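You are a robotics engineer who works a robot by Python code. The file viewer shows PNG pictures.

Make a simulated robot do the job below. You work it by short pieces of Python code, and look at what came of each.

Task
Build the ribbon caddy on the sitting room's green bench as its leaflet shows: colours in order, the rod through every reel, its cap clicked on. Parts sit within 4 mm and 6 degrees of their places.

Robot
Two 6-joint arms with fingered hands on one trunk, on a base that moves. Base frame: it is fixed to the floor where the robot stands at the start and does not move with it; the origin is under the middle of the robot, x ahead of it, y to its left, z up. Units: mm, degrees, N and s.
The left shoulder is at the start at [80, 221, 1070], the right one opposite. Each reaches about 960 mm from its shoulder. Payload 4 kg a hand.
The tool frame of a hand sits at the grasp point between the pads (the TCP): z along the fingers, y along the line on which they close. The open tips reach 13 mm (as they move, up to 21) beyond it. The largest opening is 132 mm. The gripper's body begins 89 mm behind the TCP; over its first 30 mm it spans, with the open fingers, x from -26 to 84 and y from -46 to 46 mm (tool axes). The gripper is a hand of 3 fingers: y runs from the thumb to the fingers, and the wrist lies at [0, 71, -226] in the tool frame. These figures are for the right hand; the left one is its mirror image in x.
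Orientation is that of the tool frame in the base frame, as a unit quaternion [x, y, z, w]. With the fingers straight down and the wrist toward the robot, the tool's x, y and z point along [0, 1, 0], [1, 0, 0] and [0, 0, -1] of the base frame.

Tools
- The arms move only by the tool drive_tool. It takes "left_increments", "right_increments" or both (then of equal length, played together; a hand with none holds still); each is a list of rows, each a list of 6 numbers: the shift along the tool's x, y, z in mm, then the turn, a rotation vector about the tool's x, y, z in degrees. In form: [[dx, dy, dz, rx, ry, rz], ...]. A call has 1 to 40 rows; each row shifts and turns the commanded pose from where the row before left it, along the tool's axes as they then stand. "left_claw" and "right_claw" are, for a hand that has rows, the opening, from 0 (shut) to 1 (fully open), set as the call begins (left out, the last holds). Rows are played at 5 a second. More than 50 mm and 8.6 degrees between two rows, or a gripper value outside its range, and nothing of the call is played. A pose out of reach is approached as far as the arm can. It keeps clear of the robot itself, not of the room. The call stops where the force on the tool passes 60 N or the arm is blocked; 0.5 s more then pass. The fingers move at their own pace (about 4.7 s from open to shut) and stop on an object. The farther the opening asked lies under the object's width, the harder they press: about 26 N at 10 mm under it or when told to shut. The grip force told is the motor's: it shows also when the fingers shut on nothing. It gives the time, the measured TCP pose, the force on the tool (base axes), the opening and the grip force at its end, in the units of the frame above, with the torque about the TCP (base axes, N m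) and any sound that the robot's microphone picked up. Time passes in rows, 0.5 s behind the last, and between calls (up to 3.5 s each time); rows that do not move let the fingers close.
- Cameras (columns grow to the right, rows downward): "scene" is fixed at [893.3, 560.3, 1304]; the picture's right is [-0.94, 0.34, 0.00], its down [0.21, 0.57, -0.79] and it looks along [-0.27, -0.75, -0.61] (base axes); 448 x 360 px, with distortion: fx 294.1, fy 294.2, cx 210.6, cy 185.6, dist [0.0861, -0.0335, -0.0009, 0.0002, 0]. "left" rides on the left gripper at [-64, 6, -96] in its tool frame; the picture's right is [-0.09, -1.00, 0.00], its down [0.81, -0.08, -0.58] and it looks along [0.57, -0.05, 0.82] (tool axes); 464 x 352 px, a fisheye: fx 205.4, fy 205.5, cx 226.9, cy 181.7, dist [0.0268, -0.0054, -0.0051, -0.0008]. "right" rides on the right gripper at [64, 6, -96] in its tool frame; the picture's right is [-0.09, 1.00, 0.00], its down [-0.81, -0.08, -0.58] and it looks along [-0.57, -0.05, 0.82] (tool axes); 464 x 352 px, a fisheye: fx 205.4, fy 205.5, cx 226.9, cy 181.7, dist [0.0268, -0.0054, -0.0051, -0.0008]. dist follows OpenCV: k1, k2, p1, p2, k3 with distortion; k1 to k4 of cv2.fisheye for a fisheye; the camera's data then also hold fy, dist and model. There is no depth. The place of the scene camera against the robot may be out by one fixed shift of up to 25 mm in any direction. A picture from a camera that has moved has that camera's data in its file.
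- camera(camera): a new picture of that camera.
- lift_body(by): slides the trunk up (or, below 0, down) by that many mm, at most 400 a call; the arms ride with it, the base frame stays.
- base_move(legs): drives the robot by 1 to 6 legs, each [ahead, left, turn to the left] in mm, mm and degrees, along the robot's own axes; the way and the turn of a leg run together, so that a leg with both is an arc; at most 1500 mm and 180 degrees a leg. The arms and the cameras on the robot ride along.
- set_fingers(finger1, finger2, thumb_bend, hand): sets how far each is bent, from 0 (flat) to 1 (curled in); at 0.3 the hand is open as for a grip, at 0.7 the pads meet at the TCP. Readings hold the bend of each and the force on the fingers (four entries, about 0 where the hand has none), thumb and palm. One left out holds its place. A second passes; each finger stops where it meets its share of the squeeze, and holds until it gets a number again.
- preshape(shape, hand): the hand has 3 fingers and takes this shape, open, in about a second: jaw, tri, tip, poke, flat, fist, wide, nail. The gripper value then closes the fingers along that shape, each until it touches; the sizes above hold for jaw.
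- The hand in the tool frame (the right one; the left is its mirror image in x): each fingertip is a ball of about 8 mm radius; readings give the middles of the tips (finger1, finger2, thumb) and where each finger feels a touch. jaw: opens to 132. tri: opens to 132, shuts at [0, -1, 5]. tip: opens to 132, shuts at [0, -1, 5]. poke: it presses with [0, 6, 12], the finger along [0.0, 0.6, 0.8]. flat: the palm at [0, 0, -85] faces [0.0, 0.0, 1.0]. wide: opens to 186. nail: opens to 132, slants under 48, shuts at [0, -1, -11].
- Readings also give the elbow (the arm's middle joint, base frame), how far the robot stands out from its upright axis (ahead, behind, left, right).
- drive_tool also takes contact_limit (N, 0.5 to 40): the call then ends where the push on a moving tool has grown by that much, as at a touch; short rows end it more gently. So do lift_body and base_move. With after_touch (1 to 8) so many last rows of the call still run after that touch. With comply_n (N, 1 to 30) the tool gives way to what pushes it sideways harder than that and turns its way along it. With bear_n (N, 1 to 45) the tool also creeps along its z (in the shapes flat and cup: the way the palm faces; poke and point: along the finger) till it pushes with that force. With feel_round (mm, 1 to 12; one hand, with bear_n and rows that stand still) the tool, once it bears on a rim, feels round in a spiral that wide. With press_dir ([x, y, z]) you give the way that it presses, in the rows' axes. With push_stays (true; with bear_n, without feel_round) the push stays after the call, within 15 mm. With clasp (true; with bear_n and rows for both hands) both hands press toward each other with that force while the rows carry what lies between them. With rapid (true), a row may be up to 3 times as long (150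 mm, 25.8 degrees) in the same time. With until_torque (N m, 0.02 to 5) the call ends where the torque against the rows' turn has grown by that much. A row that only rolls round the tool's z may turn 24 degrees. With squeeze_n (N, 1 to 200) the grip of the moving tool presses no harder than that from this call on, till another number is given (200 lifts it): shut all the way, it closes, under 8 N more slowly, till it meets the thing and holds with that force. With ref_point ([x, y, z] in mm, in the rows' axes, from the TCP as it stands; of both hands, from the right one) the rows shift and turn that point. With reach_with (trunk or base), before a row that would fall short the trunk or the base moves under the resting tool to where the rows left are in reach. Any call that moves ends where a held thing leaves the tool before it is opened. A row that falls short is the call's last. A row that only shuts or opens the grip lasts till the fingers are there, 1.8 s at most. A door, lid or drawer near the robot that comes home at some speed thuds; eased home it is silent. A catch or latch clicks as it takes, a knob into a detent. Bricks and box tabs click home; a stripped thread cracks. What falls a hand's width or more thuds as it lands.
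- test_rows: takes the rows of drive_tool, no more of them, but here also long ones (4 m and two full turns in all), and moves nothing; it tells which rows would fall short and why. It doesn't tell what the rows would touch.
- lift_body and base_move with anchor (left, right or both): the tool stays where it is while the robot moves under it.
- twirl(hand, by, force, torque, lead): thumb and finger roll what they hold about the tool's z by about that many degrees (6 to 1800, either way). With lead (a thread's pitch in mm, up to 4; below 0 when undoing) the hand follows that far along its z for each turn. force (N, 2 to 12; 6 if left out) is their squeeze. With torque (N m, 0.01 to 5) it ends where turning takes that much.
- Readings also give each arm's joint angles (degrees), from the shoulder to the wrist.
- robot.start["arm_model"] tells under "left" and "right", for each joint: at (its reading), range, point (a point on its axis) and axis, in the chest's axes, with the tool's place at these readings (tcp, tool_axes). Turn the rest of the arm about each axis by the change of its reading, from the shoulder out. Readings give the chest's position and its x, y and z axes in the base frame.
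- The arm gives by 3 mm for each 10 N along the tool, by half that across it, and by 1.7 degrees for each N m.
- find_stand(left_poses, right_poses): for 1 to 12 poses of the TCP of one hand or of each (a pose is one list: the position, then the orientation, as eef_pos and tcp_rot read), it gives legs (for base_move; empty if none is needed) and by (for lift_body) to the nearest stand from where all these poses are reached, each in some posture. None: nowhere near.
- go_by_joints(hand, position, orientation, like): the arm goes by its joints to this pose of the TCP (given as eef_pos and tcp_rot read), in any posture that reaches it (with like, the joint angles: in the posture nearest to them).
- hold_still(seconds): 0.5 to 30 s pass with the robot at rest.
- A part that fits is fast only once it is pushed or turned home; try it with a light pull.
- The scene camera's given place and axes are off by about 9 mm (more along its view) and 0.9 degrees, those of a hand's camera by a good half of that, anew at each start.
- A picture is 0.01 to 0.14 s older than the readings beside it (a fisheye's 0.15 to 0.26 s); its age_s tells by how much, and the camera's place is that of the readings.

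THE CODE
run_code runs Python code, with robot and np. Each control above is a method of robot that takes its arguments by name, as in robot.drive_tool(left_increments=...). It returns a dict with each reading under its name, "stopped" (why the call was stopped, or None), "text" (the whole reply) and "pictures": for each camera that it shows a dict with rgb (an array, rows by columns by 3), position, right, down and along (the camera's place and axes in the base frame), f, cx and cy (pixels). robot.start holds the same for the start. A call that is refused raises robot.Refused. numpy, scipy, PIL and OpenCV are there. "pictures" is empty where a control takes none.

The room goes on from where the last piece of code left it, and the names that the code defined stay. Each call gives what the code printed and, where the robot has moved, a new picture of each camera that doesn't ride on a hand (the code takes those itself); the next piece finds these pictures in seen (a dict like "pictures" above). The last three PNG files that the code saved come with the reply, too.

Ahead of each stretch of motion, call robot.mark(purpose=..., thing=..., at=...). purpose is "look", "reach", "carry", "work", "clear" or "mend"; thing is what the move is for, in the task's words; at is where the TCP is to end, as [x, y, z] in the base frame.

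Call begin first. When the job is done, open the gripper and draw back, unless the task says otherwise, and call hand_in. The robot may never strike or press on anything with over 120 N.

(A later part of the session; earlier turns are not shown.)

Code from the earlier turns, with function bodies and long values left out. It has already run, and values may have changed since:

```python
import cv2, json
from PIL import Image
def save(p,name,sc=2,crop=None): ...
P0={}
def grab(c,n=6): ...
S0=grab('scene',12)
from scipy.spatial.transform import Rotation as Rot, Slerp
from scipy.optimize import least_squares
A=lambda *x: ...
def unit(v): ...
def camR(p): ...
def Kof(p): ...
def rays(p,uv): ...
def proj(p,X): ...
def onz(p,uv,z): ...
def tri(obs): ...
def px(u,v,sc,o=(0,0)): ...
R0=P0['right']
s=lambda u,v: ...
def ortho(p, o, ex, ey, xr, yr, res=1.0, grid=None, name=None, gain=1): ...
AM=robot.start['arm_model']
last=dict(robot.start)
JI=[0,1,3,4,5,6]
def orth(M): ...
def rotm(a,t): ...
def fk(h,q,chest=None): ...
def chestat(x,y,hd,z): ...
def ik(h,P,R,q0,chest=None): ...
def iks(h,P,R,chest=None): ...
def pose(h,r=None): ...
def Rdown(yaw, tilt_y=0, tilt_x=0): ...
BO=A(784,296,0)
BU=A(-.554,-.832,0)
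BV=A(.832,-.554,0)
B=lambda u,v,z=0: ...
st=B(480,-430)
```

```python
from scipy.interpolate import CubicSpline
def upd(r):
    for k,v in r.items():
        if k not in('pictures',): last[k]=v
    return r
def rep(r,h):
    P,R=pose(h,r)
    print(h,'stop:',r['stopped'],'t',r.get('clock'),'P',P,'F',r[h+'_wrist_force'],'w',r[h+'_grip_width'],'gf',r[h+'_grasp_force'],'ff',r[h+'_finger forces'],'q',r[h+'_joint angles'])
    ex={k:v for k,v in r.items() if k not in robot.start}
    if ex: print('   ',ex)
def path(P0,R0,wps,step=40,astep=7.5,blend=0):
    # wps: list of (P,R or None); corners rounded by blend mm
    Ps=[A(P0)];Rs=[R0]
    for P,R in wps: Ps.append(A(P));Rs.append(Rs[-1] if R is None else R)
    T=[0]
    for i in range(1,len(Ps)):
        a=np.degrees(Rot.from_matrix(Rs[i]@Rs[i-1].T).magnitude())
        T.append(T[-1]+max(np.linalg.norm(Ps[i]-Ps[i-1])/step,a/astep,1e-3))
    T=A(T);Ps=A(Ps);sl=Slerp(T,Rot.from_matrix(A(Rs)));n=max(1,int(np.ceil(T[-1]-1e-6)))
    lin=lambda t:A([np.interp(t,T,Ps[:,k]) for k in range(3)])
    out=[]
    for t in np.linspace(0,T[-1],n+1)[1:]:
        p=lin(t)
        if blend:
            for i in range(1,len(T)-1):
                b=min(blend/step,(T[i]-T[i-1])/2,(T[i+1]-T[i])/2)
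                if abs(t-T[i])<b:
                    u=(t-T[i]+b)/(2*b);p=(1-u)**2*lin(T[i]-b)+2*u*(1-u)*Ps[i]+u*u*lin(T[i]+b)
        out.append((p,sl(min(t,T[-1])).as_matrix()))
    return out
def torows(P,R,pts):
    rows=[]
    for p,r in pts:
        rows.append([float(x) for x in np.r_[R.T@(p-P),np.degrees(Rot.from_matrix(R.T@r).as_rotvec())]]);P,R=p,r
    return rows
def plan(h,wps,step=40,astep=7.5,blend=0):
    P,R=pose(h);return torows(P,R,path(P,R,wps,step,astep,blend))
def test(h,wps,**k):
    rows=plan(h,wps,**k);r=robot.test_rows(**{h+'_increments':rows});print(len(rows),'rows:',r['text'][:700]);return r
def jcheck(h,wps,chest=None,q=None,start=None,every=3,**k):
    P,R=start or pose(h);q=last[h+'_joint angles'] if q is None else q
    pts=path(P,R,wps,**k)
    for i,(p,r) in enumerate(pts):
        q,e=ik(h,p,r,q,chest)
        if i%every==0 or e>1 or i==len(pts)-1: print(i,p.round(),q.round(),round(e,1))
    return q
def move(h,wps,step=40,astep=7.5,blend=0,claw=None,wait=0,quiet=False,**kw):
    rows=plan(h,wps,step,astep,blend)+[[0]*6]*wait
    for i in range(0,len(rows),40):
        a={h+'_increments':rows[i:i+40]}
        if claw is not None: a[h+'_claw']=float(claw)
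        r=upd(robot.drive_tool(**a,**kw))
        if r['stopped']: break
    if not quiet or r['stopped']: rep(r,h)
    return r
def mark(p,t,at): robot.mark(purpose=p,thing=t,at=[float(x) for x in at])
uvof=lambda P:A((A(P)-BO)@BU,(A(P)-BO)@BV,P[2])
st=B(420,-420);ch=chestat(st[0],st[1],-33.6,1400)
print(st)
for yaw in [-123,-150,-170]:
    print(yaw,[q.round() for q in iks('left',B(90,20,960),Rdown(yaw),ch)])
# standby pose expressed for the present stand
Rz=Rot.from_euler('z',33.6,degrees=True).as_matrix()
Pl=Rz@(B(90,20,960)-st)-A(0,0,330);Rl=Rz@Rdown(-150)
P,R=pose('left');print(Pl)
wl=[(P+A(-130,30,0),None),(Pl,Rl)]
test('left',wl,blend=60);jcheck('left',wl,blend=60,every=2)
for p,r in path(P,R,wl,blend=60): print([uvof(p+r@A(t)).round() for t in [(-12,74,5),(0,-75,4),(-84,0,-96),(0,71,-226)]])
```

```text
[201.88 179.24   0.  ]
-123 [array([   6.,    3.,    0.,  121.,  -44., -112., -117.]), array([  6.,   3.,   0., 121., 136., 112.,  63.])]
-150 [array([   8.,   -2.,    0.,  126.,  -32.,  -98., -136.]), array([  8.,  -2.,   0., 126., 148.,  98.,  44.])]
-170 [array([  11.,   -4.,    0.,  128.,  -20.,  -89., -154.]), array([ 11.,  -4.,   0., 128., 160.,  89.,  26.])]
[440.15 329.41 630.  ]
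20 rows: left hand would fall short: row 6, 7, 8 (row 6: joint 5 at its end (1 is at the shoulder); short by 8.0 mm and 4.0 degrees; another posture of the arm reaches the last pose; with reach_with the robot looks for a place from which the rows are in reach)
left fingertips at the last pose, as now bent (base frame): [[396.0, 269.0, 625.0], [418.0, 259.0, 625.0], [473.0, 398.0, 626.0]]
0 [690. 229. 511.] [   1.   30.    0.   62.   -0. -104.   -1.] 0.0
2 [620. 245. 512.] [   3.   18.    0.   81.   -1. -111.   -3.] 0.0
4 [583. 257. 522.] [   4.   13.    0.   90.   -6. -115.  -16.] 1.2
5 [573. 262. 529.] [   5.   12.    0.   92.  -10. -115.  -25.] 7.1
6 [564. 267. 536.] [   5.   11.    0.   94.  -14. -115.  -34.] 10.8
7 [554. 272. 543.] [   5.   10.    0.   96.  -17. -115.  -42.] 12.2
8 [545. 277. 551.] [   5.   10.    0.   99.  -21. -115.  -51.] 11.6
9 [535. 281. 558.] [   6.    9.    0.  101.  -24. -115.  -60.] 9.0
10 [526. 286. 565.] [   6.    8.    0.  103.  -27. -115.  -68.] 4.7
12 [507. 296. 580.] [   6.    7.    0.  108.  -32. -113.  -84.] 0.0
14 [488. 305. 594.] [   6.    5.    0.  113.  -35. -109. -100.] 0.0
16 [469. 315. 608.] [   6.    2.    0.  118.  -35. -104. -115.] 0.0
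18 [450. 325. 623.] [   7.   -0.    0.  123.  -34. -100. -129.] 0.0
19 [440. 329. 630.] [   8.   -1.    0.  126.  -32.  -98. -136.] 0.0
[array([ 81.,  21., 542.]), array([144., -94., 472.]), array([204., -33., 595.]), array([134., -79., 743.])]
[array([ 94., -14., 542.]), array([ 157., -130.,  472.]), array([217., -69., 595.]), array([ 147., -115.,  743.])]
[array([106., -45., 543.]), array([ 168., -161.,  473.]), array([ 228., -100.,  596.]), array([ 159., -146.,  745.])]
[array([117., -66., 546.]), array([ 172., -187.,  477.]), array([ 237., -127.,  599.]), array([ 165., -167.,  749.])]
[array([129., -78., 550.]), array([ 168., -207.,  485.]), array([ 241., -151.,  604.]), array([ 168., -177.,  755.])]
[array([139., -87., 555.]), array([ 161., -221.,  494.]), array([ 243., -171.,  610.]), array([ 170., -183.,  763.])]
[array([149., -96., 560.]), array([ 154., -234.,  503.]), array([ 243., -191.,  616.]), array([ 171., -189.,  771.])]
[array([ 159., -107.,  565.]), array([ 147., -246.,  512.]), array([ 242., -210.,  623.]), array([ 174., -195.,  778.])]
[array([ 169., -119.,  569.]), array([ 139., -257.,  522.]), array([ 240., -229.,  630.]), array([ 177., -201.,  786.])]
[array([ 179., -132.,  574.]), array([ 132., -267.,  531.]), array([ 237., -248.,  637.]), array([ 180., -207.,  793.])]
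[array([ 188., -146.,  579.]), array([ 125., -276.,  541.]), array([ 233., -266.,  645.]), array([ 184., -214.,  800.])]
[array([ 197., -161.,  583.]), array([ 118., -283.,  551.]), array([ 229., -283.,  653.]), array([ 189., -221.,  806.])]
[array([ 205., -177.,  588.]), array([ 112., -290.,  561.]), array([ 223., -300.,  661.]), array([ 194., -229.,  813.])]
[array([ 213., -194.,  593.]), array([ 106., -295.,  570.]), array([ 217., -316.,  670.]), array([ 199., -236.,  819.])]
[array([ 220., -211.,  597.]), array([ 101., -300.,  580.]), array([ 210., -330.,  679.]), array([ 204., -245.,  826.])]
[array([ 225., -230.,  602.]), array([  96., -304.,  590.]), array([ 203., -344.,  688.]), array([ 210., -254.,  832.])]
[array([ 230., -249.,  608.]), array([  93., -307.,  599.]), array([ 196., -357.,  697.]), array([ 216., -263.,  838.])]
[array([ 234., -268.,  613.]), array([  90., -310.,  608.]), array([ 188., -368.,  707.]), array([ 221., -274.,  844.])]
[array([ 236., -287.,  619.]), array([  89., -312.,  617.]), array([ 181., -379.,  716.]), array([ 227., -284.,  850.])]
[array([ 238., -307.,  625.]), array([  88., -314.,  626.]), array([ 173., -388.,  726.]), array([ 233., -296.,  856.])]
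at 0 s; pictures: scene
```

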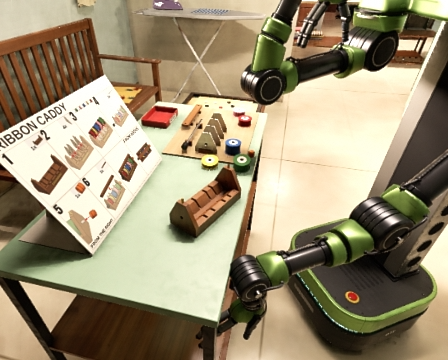

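```python
def jway(h,Pa,Ra,Pb,Rb,qa=None,qb=None,n=6):
    qa,e=ik(h,Pa,Ra,last[h+'_joint angles'] if qa is None else qa)
    if qb is None:
        c=iks(h,Pb,Rb);qb=min(c,key=lambda q:np.abs(q-qa).sum())
    else: qb,e=ik(h,Pb,Rb,qb)
    return [fk(h,qa+(qb-qa)*t)[:2] for t in np.linspace(0,1,n+1)[1:-1]]+[(A(Pb),Rb)]
P,R=pose('left');Pa=P+A(-105,25,0)
wl=[(Pa,R)]+jway('left',Pa,R,Pl,Rl)
r=test('left',wl,blend=40)
print(max(uvof(p+r_@A(t))[1] for p,r_ in path(P,R,wl,blend=40)[3:] for t in [(-12,74,5),(0,-75,4),(-84,0,-96),(0,71,-226)]))
if 'short' not in r['text']:
    mark('clear','left hand from under the bench',Pl)
    r=move('left',wl,blend=40)
    if not r['stopped']:
        mark('reach','dividers',pose('right')[0]+A(0,0,330))
        r=upd(robot.lift_body(by=1400-last['chest position'][2]));print(r['text'])
```

```text
20 rows: every row is in reach
left fingertips at the last pose, as now bent (base frame): [[396.0, 269.0, 625.0], [418.0, 259.0, 625.0], [473.0, 397.0, 626.0]]
-41.284500899670405
left stop: None t 5.3 P [443.6 330.8 629.7] F [-0.5, -0.7, -1.0] w 132.0 gf 0.0 ff [0.1, 0.0, 0.1, 0.0, 0.0, 0.0] q [8.0, -1.4, 0.0, 125.7, -32.1, -97.4, -136.5]
    {"left joints allow a turn about the tool's z of": [40.0, -30.0]}
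clock: 10.1
left_eef_pos: [443.9, 329.4, 958.8]
left_tcp_rot: [0.973, -0.23, 0.001, 0.002]
left_wrist_force: [-0.4, -0.3, -0.4]
left_ft_torque: [0.0, 0.0, 0.03]
left_grip_width: 132.0
left_grasp_force: 0.1
left_shape: jaw
left_bend: [0.3, 0.3, 0.3]
left_finger forces: [0.0, 0.0, 0.0, 0.1, 0.0, 0.0]
left_fingertips: [[-11.0, 74.5, 5.5], [12.5, 73.9, 5.0], [-0.6, -74.4, 3.2]]
left_joint angles: [8.0, -1.5, 0.0, 125.8, -32.1, -97.4, -136.5]
left_elbow: [109.0, 225.8, 1025.0]
right_eef_pos: [268.7, -208.3, 1438.9]
right_tcp_rot: [0.707, 0.707, -0.001, -0.001]
right_wrist_force: [-0.5, 0.0, 0.5]
right_ft_torque: [-0.02, 0.01, 0.02]
right_grip_width: 132.1
right_grasp_force: 0.1
right_shape: jaw
right_bend: [0.3, 0.3, 0.3]
right_finger forces: [0.1, 0.0, 0.0, 0.0, 0.0, 0.0]
right_fingertips: [[12.0, 73.7, 4.7], [-12.4, 73.9, 4.6], [0.1, -74.1, 3.8]]
right_joint angles: [-2.6, 75.2, 0.0, 130.9, -1.8, 114.0, 1.2]
right_elbow: [455.6, -199.4, 1342.2]
trunk travel left (down, up): [-653.0, 187.0]
robot x, y, heading: [-0.2, 1.5, -0.2]
stands out: [525.0, 290.0, 412.0, 295.0]
chest position: [3.7, 0.1, 1399.9]
chest axes: [[1.0, 0.0, -0.0024], [0.0, 1.0, -0.0002], [0.0024, 0.0002, 1.0]]
at 10 s; pictures: scene
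```

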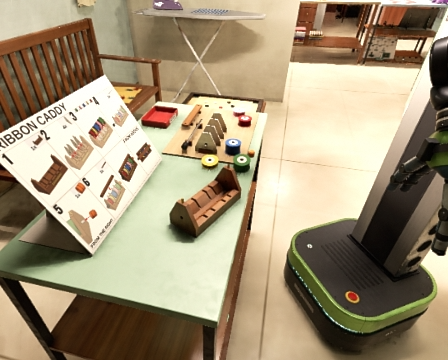

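```python
V={}
def look(h,name,n=3,sc=3,sv=True):
    ps=[robot.camera(camera=h) for i in range(n)]
    p=dict(ps[-1]['pictures'][h]);p['rgb']=np.mean([q['pictures'][h]['rgb'].astype(float) for q in ps],0).round().astype(np.uint8)
    p['hand']=h
    if h!='scene': p['P'],p['R']=pose(h);p['tips']=A(last[h+'_fingertips'])
    V[name]=p
    if sv: save(p,name+'.png',sc)
    return p
look('right','r1');look('left','l1')
print(onz(S0,[(288,255),(325,318),(305,232),(365,336)],250))
mark('reach','dividers',B(630,-150,1439))
r=upd(robot.base_move(legs=[[143.7,233,-33.6]]));print(r['text'])
look('right','r2');look('left','l2');
```

```text
[[ 277.8  -134.67  250.  ]
 [ 305.85  157.69  250.  ]
 [ 126.15 -229.11  250.  ]
 [ 216.7   254.01  250.  ]]
clock: 12.5
left_eef_pos: [754.2, 218.6, 958.4]
left_tcp_rot: [0.869, -0.495, 0.0, 0.002]
left_wrist_force: [0.8, -0.7, 0.8]
left_ft_torque: [-0.03, -0.02, 0.04]
left_grip_width: 132.0
left_grasp_force: 0.0
left_shape: jaw
left_bend: [0.3, 0.3, 0.3]
left_finger forces: [0.1, 0.0, 0.1, 0.0, 0.1, 0.0]
left_fingertips: [[-11.0, 74.5, 5.5], [12.5, 73.9, 5.0], [-0.6, -74.4, 3.2]]
left_joint angles: [7.9, -1.5, 0.0, 125.8, -32.2, -97.4, -136.5]
left_elbow: [414.1, 311.9, 1026.5]
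right_eef_pos: [317.1, -139.6, 1439.2]
right_tcp_rot: [0.878, 0.479, -0.001, -0.001]
right_wrist_force: [-0.1, 0.8, -0.7]
right_ft_torque: [0.04, 0.01, -0.02]
right_grip_width: 132.1
right_grasp_force: 0.1
right_shape: jaw
right_bend: [0.3, 0.3, 0.3]
right_finger forces: [0.1, 0.0, 0.0, 0.1, 0.1, 0.0]
right_fingertips: [[12.0, 73.7, 4.7], [-12.4, 73.9, 4.6], [0.1, -74.1, 3.8]]
right_joint angles: [-2.6, 75.2, 0.0, 130.8, -1.8, 114.0, 1.3]
right_elbow: [474.7, -235.0, 1342.3]
trunk travel left (down, up): [-653.0, 187.0]
robot x, y, heading: [201.1, 177.9, -32.8]
stands out: [526.0, 290.0, 412.0, 294.0]
chest position: [207.0, 180.3, 1400.9]
chest axes: [[0.8411, -0.5408, -0.0032], [0.5408, 0.8411, -0.001], [0.0032, -0.0009, 1.0]]
at 13 s; pictures: scene, l1.png, r2.png, l2.png
```

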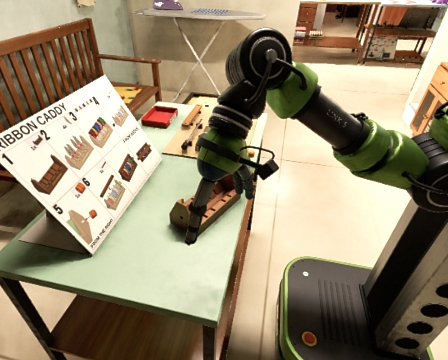

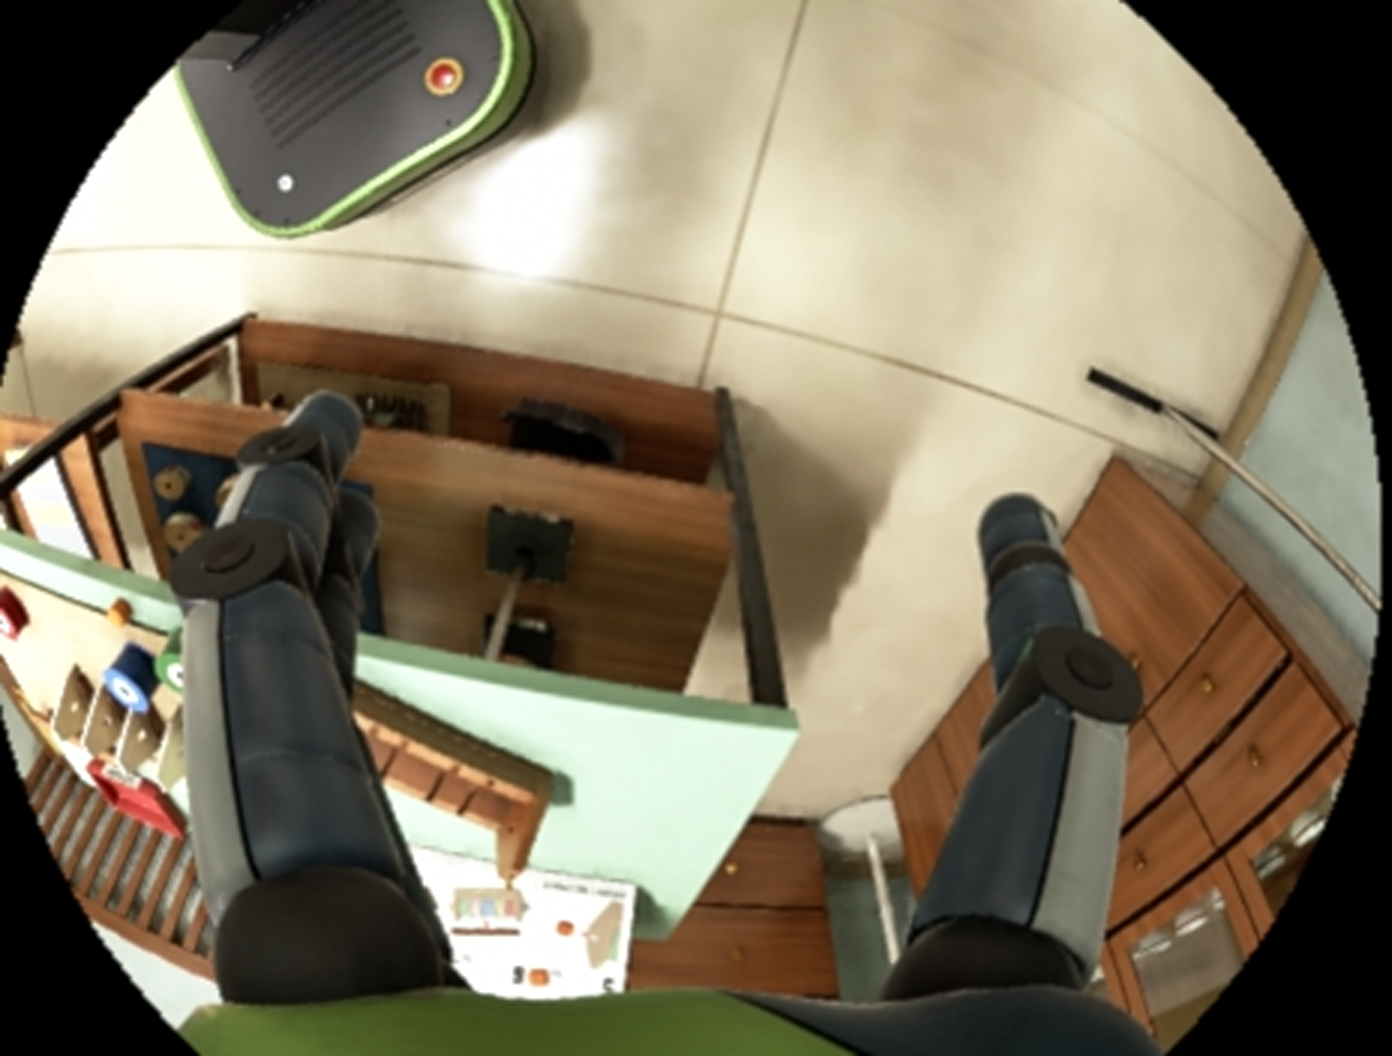

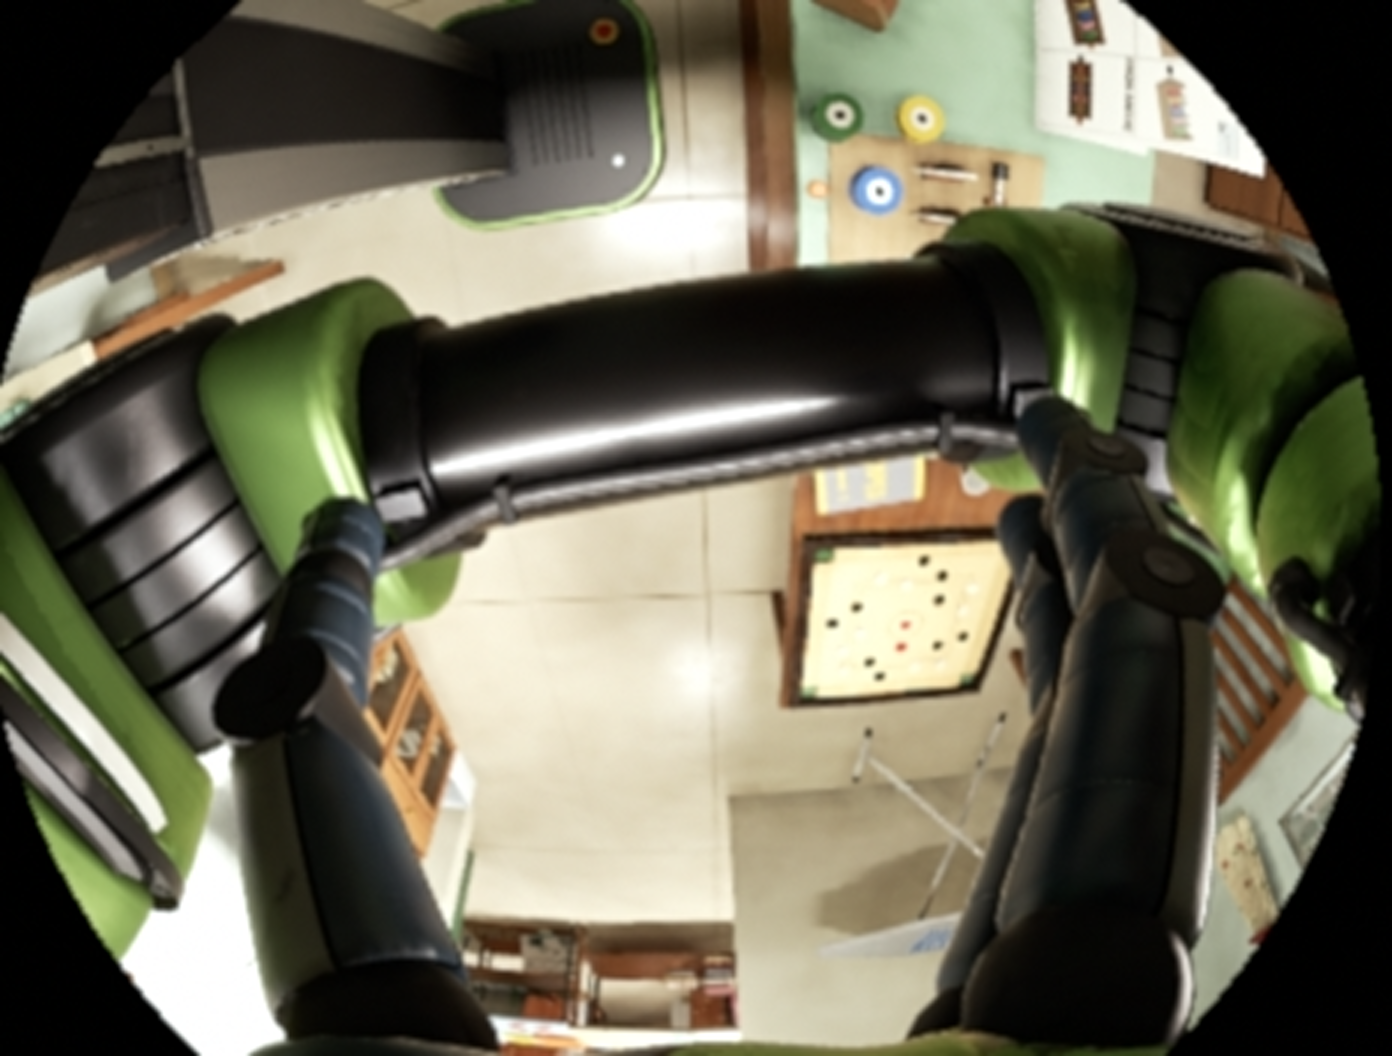

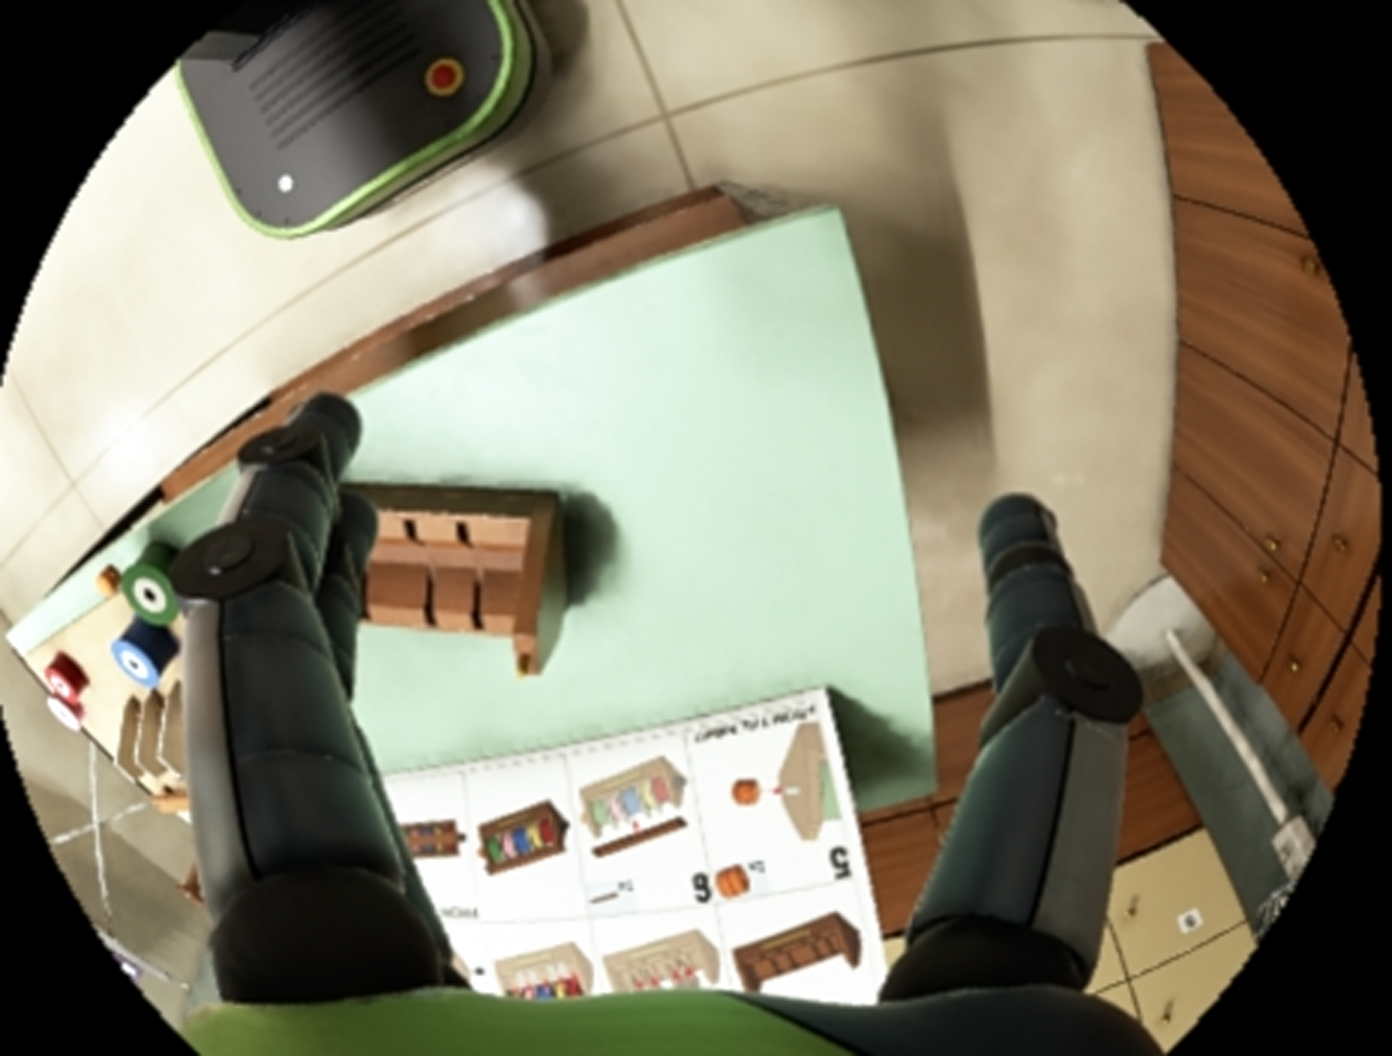

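```python
R2=V['r2'];L2=V['l2'];L1=V['l1']
t3=lambda u,v:px(u,v,3)
print('green',tri([(R0,t3(1057,173)),(R2,t3(840,115)),(L2,t3(150,595))]))
print('blue',tri([(R2,t3(880,191)),(L2,t3(134,664)),(L1,t3(126,690))]))
print('corner',tri([(L2,t3(838,206)),(L1,t3(797,728))]))
print('dowel',tri([(L2,t3(523,672)),(L1,t3(510,887))]))
print('div1 top',tri([(R2,t3(955,174)),(S0,s(645,384))]))
print('leaf top r',tri([(R2,t3(1262,172)),(S0,t3(316,224))]))
Pt=A(578,-285,950);Rt=Rdown(-123.6)
qb,e=ik('right',Pt,Rt,[-2,21,0,64,40,-85,89]);print(qb,e)
qa=A(last['right_joint angles'])
for t in np.linspace(0,1,11):
    p,r,pts=fk('right',qa+(qb-qa)*t);print(uvof(p).round(),uvof(pts[2]).round(),uvof(pts[4]).round())
```

```text
green (array([ 533.77, -144.8 ,  794.84]), [1.0, 1.2, 0.4])
blue (array([ 519.23, -243.54,  802.56]), [2.6, 0.8, 3.0])
corner (array([788.11, 299.01, 746.95]), [1.8, 1.8])
dowel (array([783.06,  48.88, 852.92]), [0.1, 0.1])
div1 top (array([ 605.51, -266.55,  847.8 ]), [7.7, 7.7])
leaf top r (array([ 882.53, -366.58, 1030.87]), [1.1, 1.1])
[   4.73   19.89    0.     95.79   43.73 -111.78  104.48] 2.5593710337102793e-13
[ 621. -151. 1441.] [ 613.   35. 1342.] [ 620.  -80. 1666.]
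[ 658. -212. 1492.] [ 618.   28. 1307.] [ 621.  -35. 1645.]
[ 694. -215. 1585.] [ 623.   18. 1272.] [ 623.    8. 1616.]
[ 722. -144. 1679.] [ 628.    4. 1238.] [ 627.   48. 1580.]
[ 733.   -8. 1729.] [ 632.  -14. 1206.] [ 631.   84. 1536.]
[ 725.  157. 1702.] [ 636.  -34. 1176.] [ 637.  114. 1487.]
[ 700.  304. 1590.] [ 640.  -57. 1148.] [ 643.  138. 1432.]
[ 665.  386. 1415.] [ 643.  -83. 1122.] [ 649.  154. 1372.]
[ 628.  380. 1220.] [ 645. -111. 1099.] [ 656.  162. 1308.]
[ 602.  290. 1054.] [ 646. -141. 1079.] [ 662.  161. 1243.]
[598. 150. 950.] [ 647. -173. 1062.] [ 668.  151. 1176.]
at 13 s; pictures: none, as the robot has not moved
```

```python
Pt=A(606,-262,965)
qb,e=ik('right',Pt,Rt,qb);print(qb,e)
mark('reach','first divider',Pt)
r=upd(robot.go_by_joints(hand='right',position=Pt.tolist(),orientation=Rot.from_matrix(Rt).as_quat().tolist(),like=qb.tolist()));rep(r,'right');print(r['chest position'])
look('right','r3');
```

```text
[   0.66   22.05    0.     95.17   43.34 -110.38  108.44] 3.056335859077192e-13
right stop: None t 19.6 P [ 606.8 -262.   965.6] F [-0.7, 0.0, 0.3] w 132.1 gf 0.1 ff [0.0, 0.0, 0.0, 0.0, 0.0, 0.0] q [0.6, 22.0, 0.0, 95.7, 43.6, -110.5, 108.6]
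[204.9, 179.5, 1400.5]
at 20 s; pictures: scene, r3.png
```

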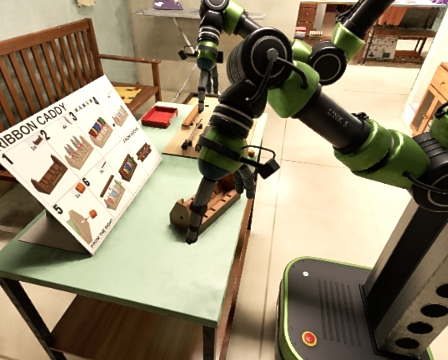

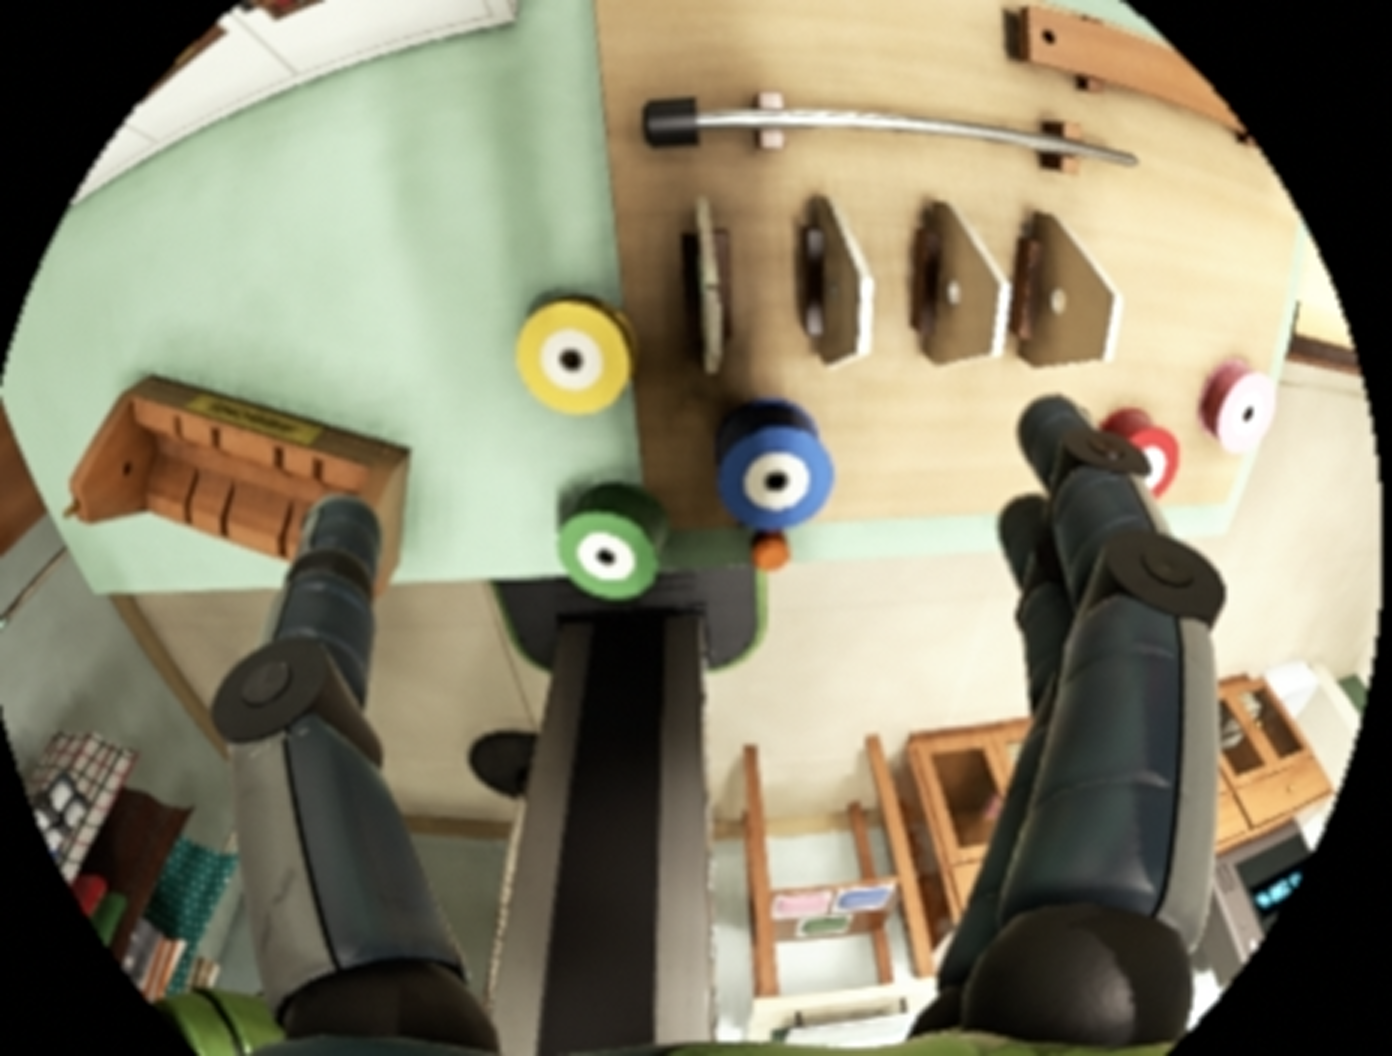

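```python
def crop(p,box,sc,name=None,gain=1,pts=None,lines=None):
    im=np.asarray(p['rgb'],np.uint8)[box[1]:box[3],box[0]:box[2]]
    im=cv2.resize(im,None,fx=sc,fy=sc,interpolation=cv2.INTER_CUBIC)
    if gain!=1: im=(255*(im/255.)**(1/gain)).astype(np.uint8)
    f=lambda X:(((proj(p,X)-A(box[:2])+.5)*sc-.5)*16).round().astype(np.int32)
    if pts is not None:
        for q in f(pts): cv2.circle(im,tuple(int(v) for v in q),40,(0,255,255),1,cv2.LINE_AA,4)
    if lines is not None:
        for L in lines:
            L=A(L);LL=np.vstack([np.linspace(L[i],L[i+1],8) for i in range(len(L)-1)])
            cv2.polylines(im,[f(LL)],False,(0,255,255),1,cv2.LINE_AA,4)
    if name: Image.fromarray(im).save(name)
    return im
R3=look('right','r3',n=8,sv=False)
crop(L1,(105,210,205,305),10,'a.png',1.5)
crop(R3,(10,110,150,210),10,'b.png',1.3)
crop(R3,(165,10,425,205),6,'c.png',1.2);
```

```text
at 20 s; pictures: a.png, b.png, c.png
```

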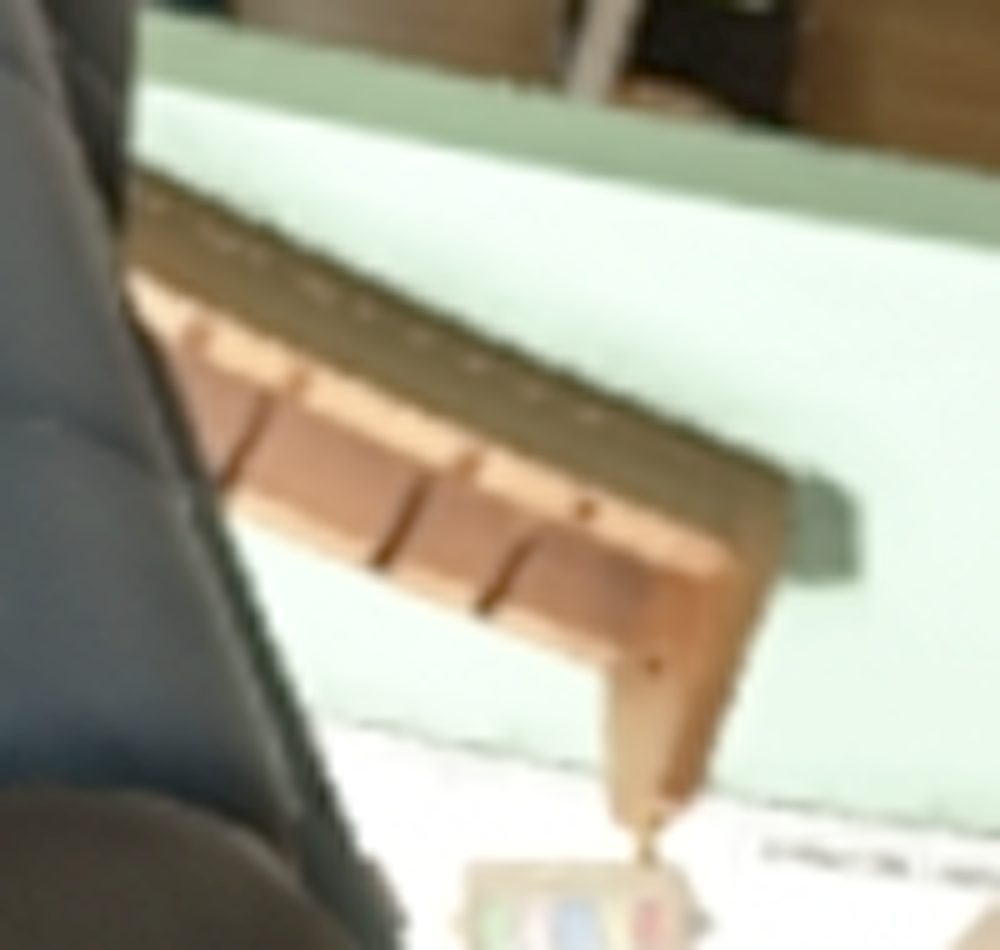

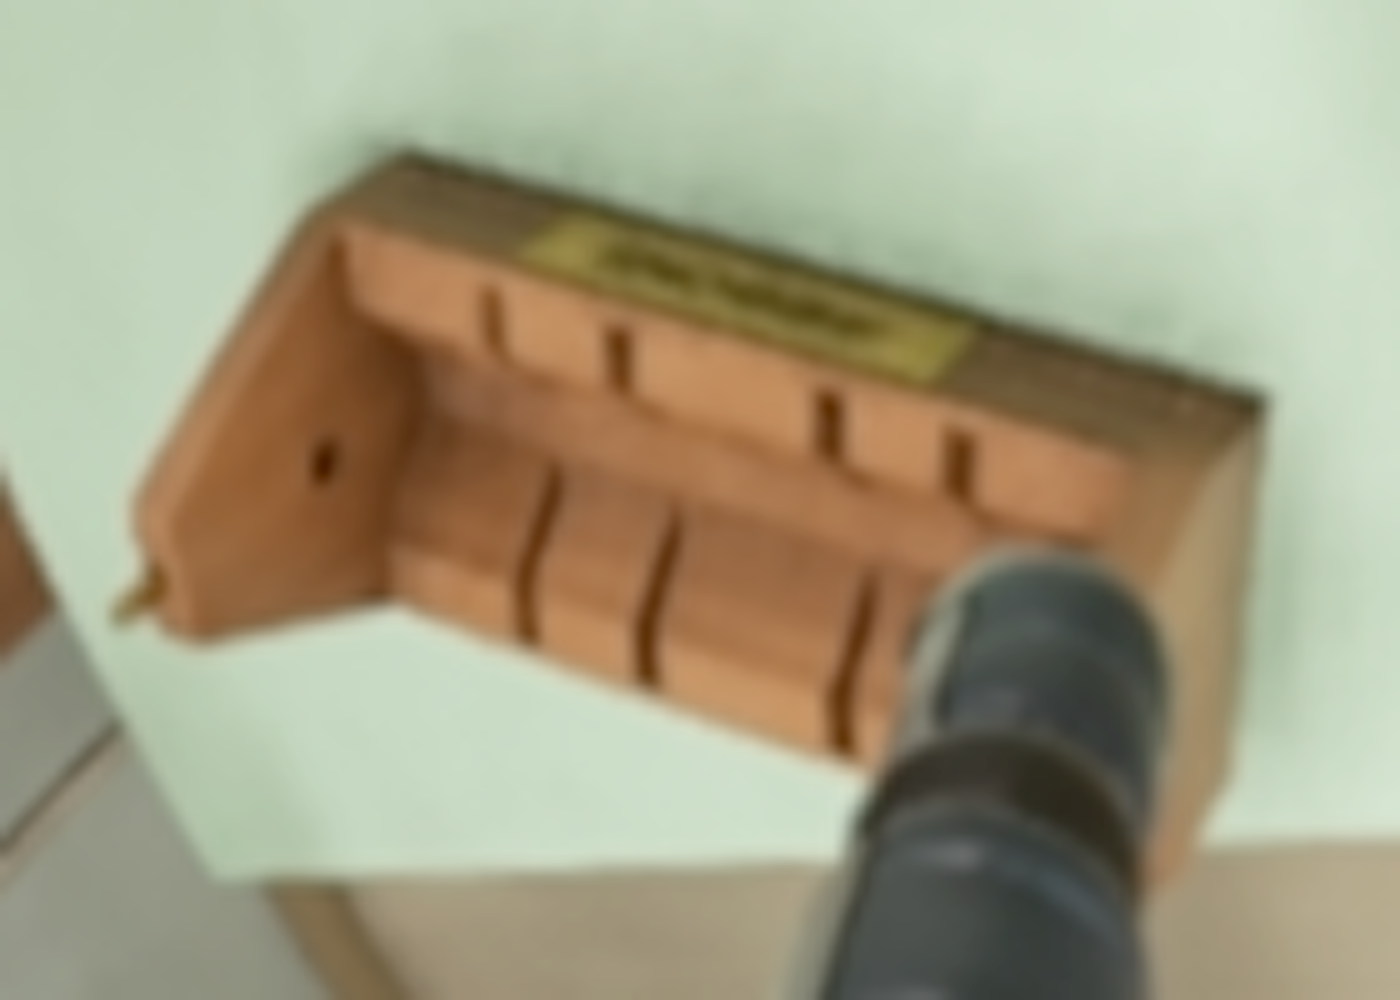

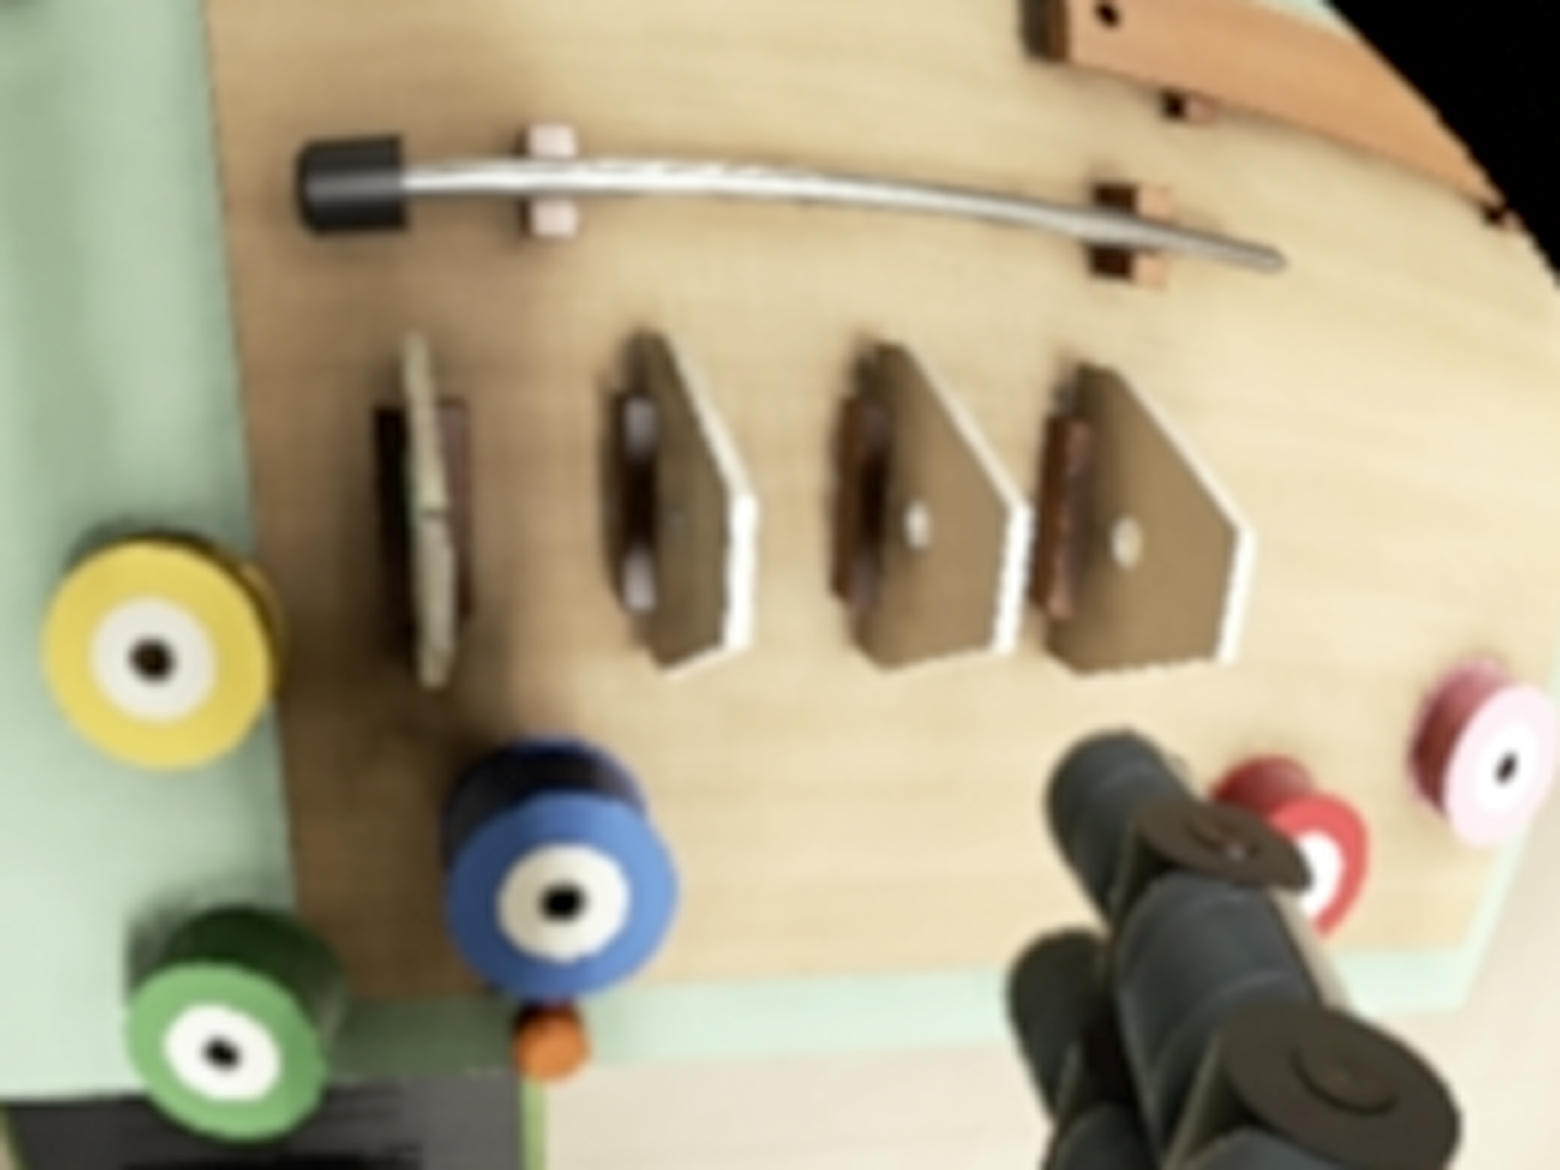

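```python
L2=look('left','l2',n=8,sv=False)
crop(L2,(110,150,210,235),12,'a.png',1.3)
crop(S0,(160,160,250,245),14,'b.png',1.4)
im=crop(L2,(130,225,300,335),9);Image.fromarray(im[::-1,::-1]).save('c.png')
```

```text
at 20 s; pictures: a.png, b.png, c.png
```

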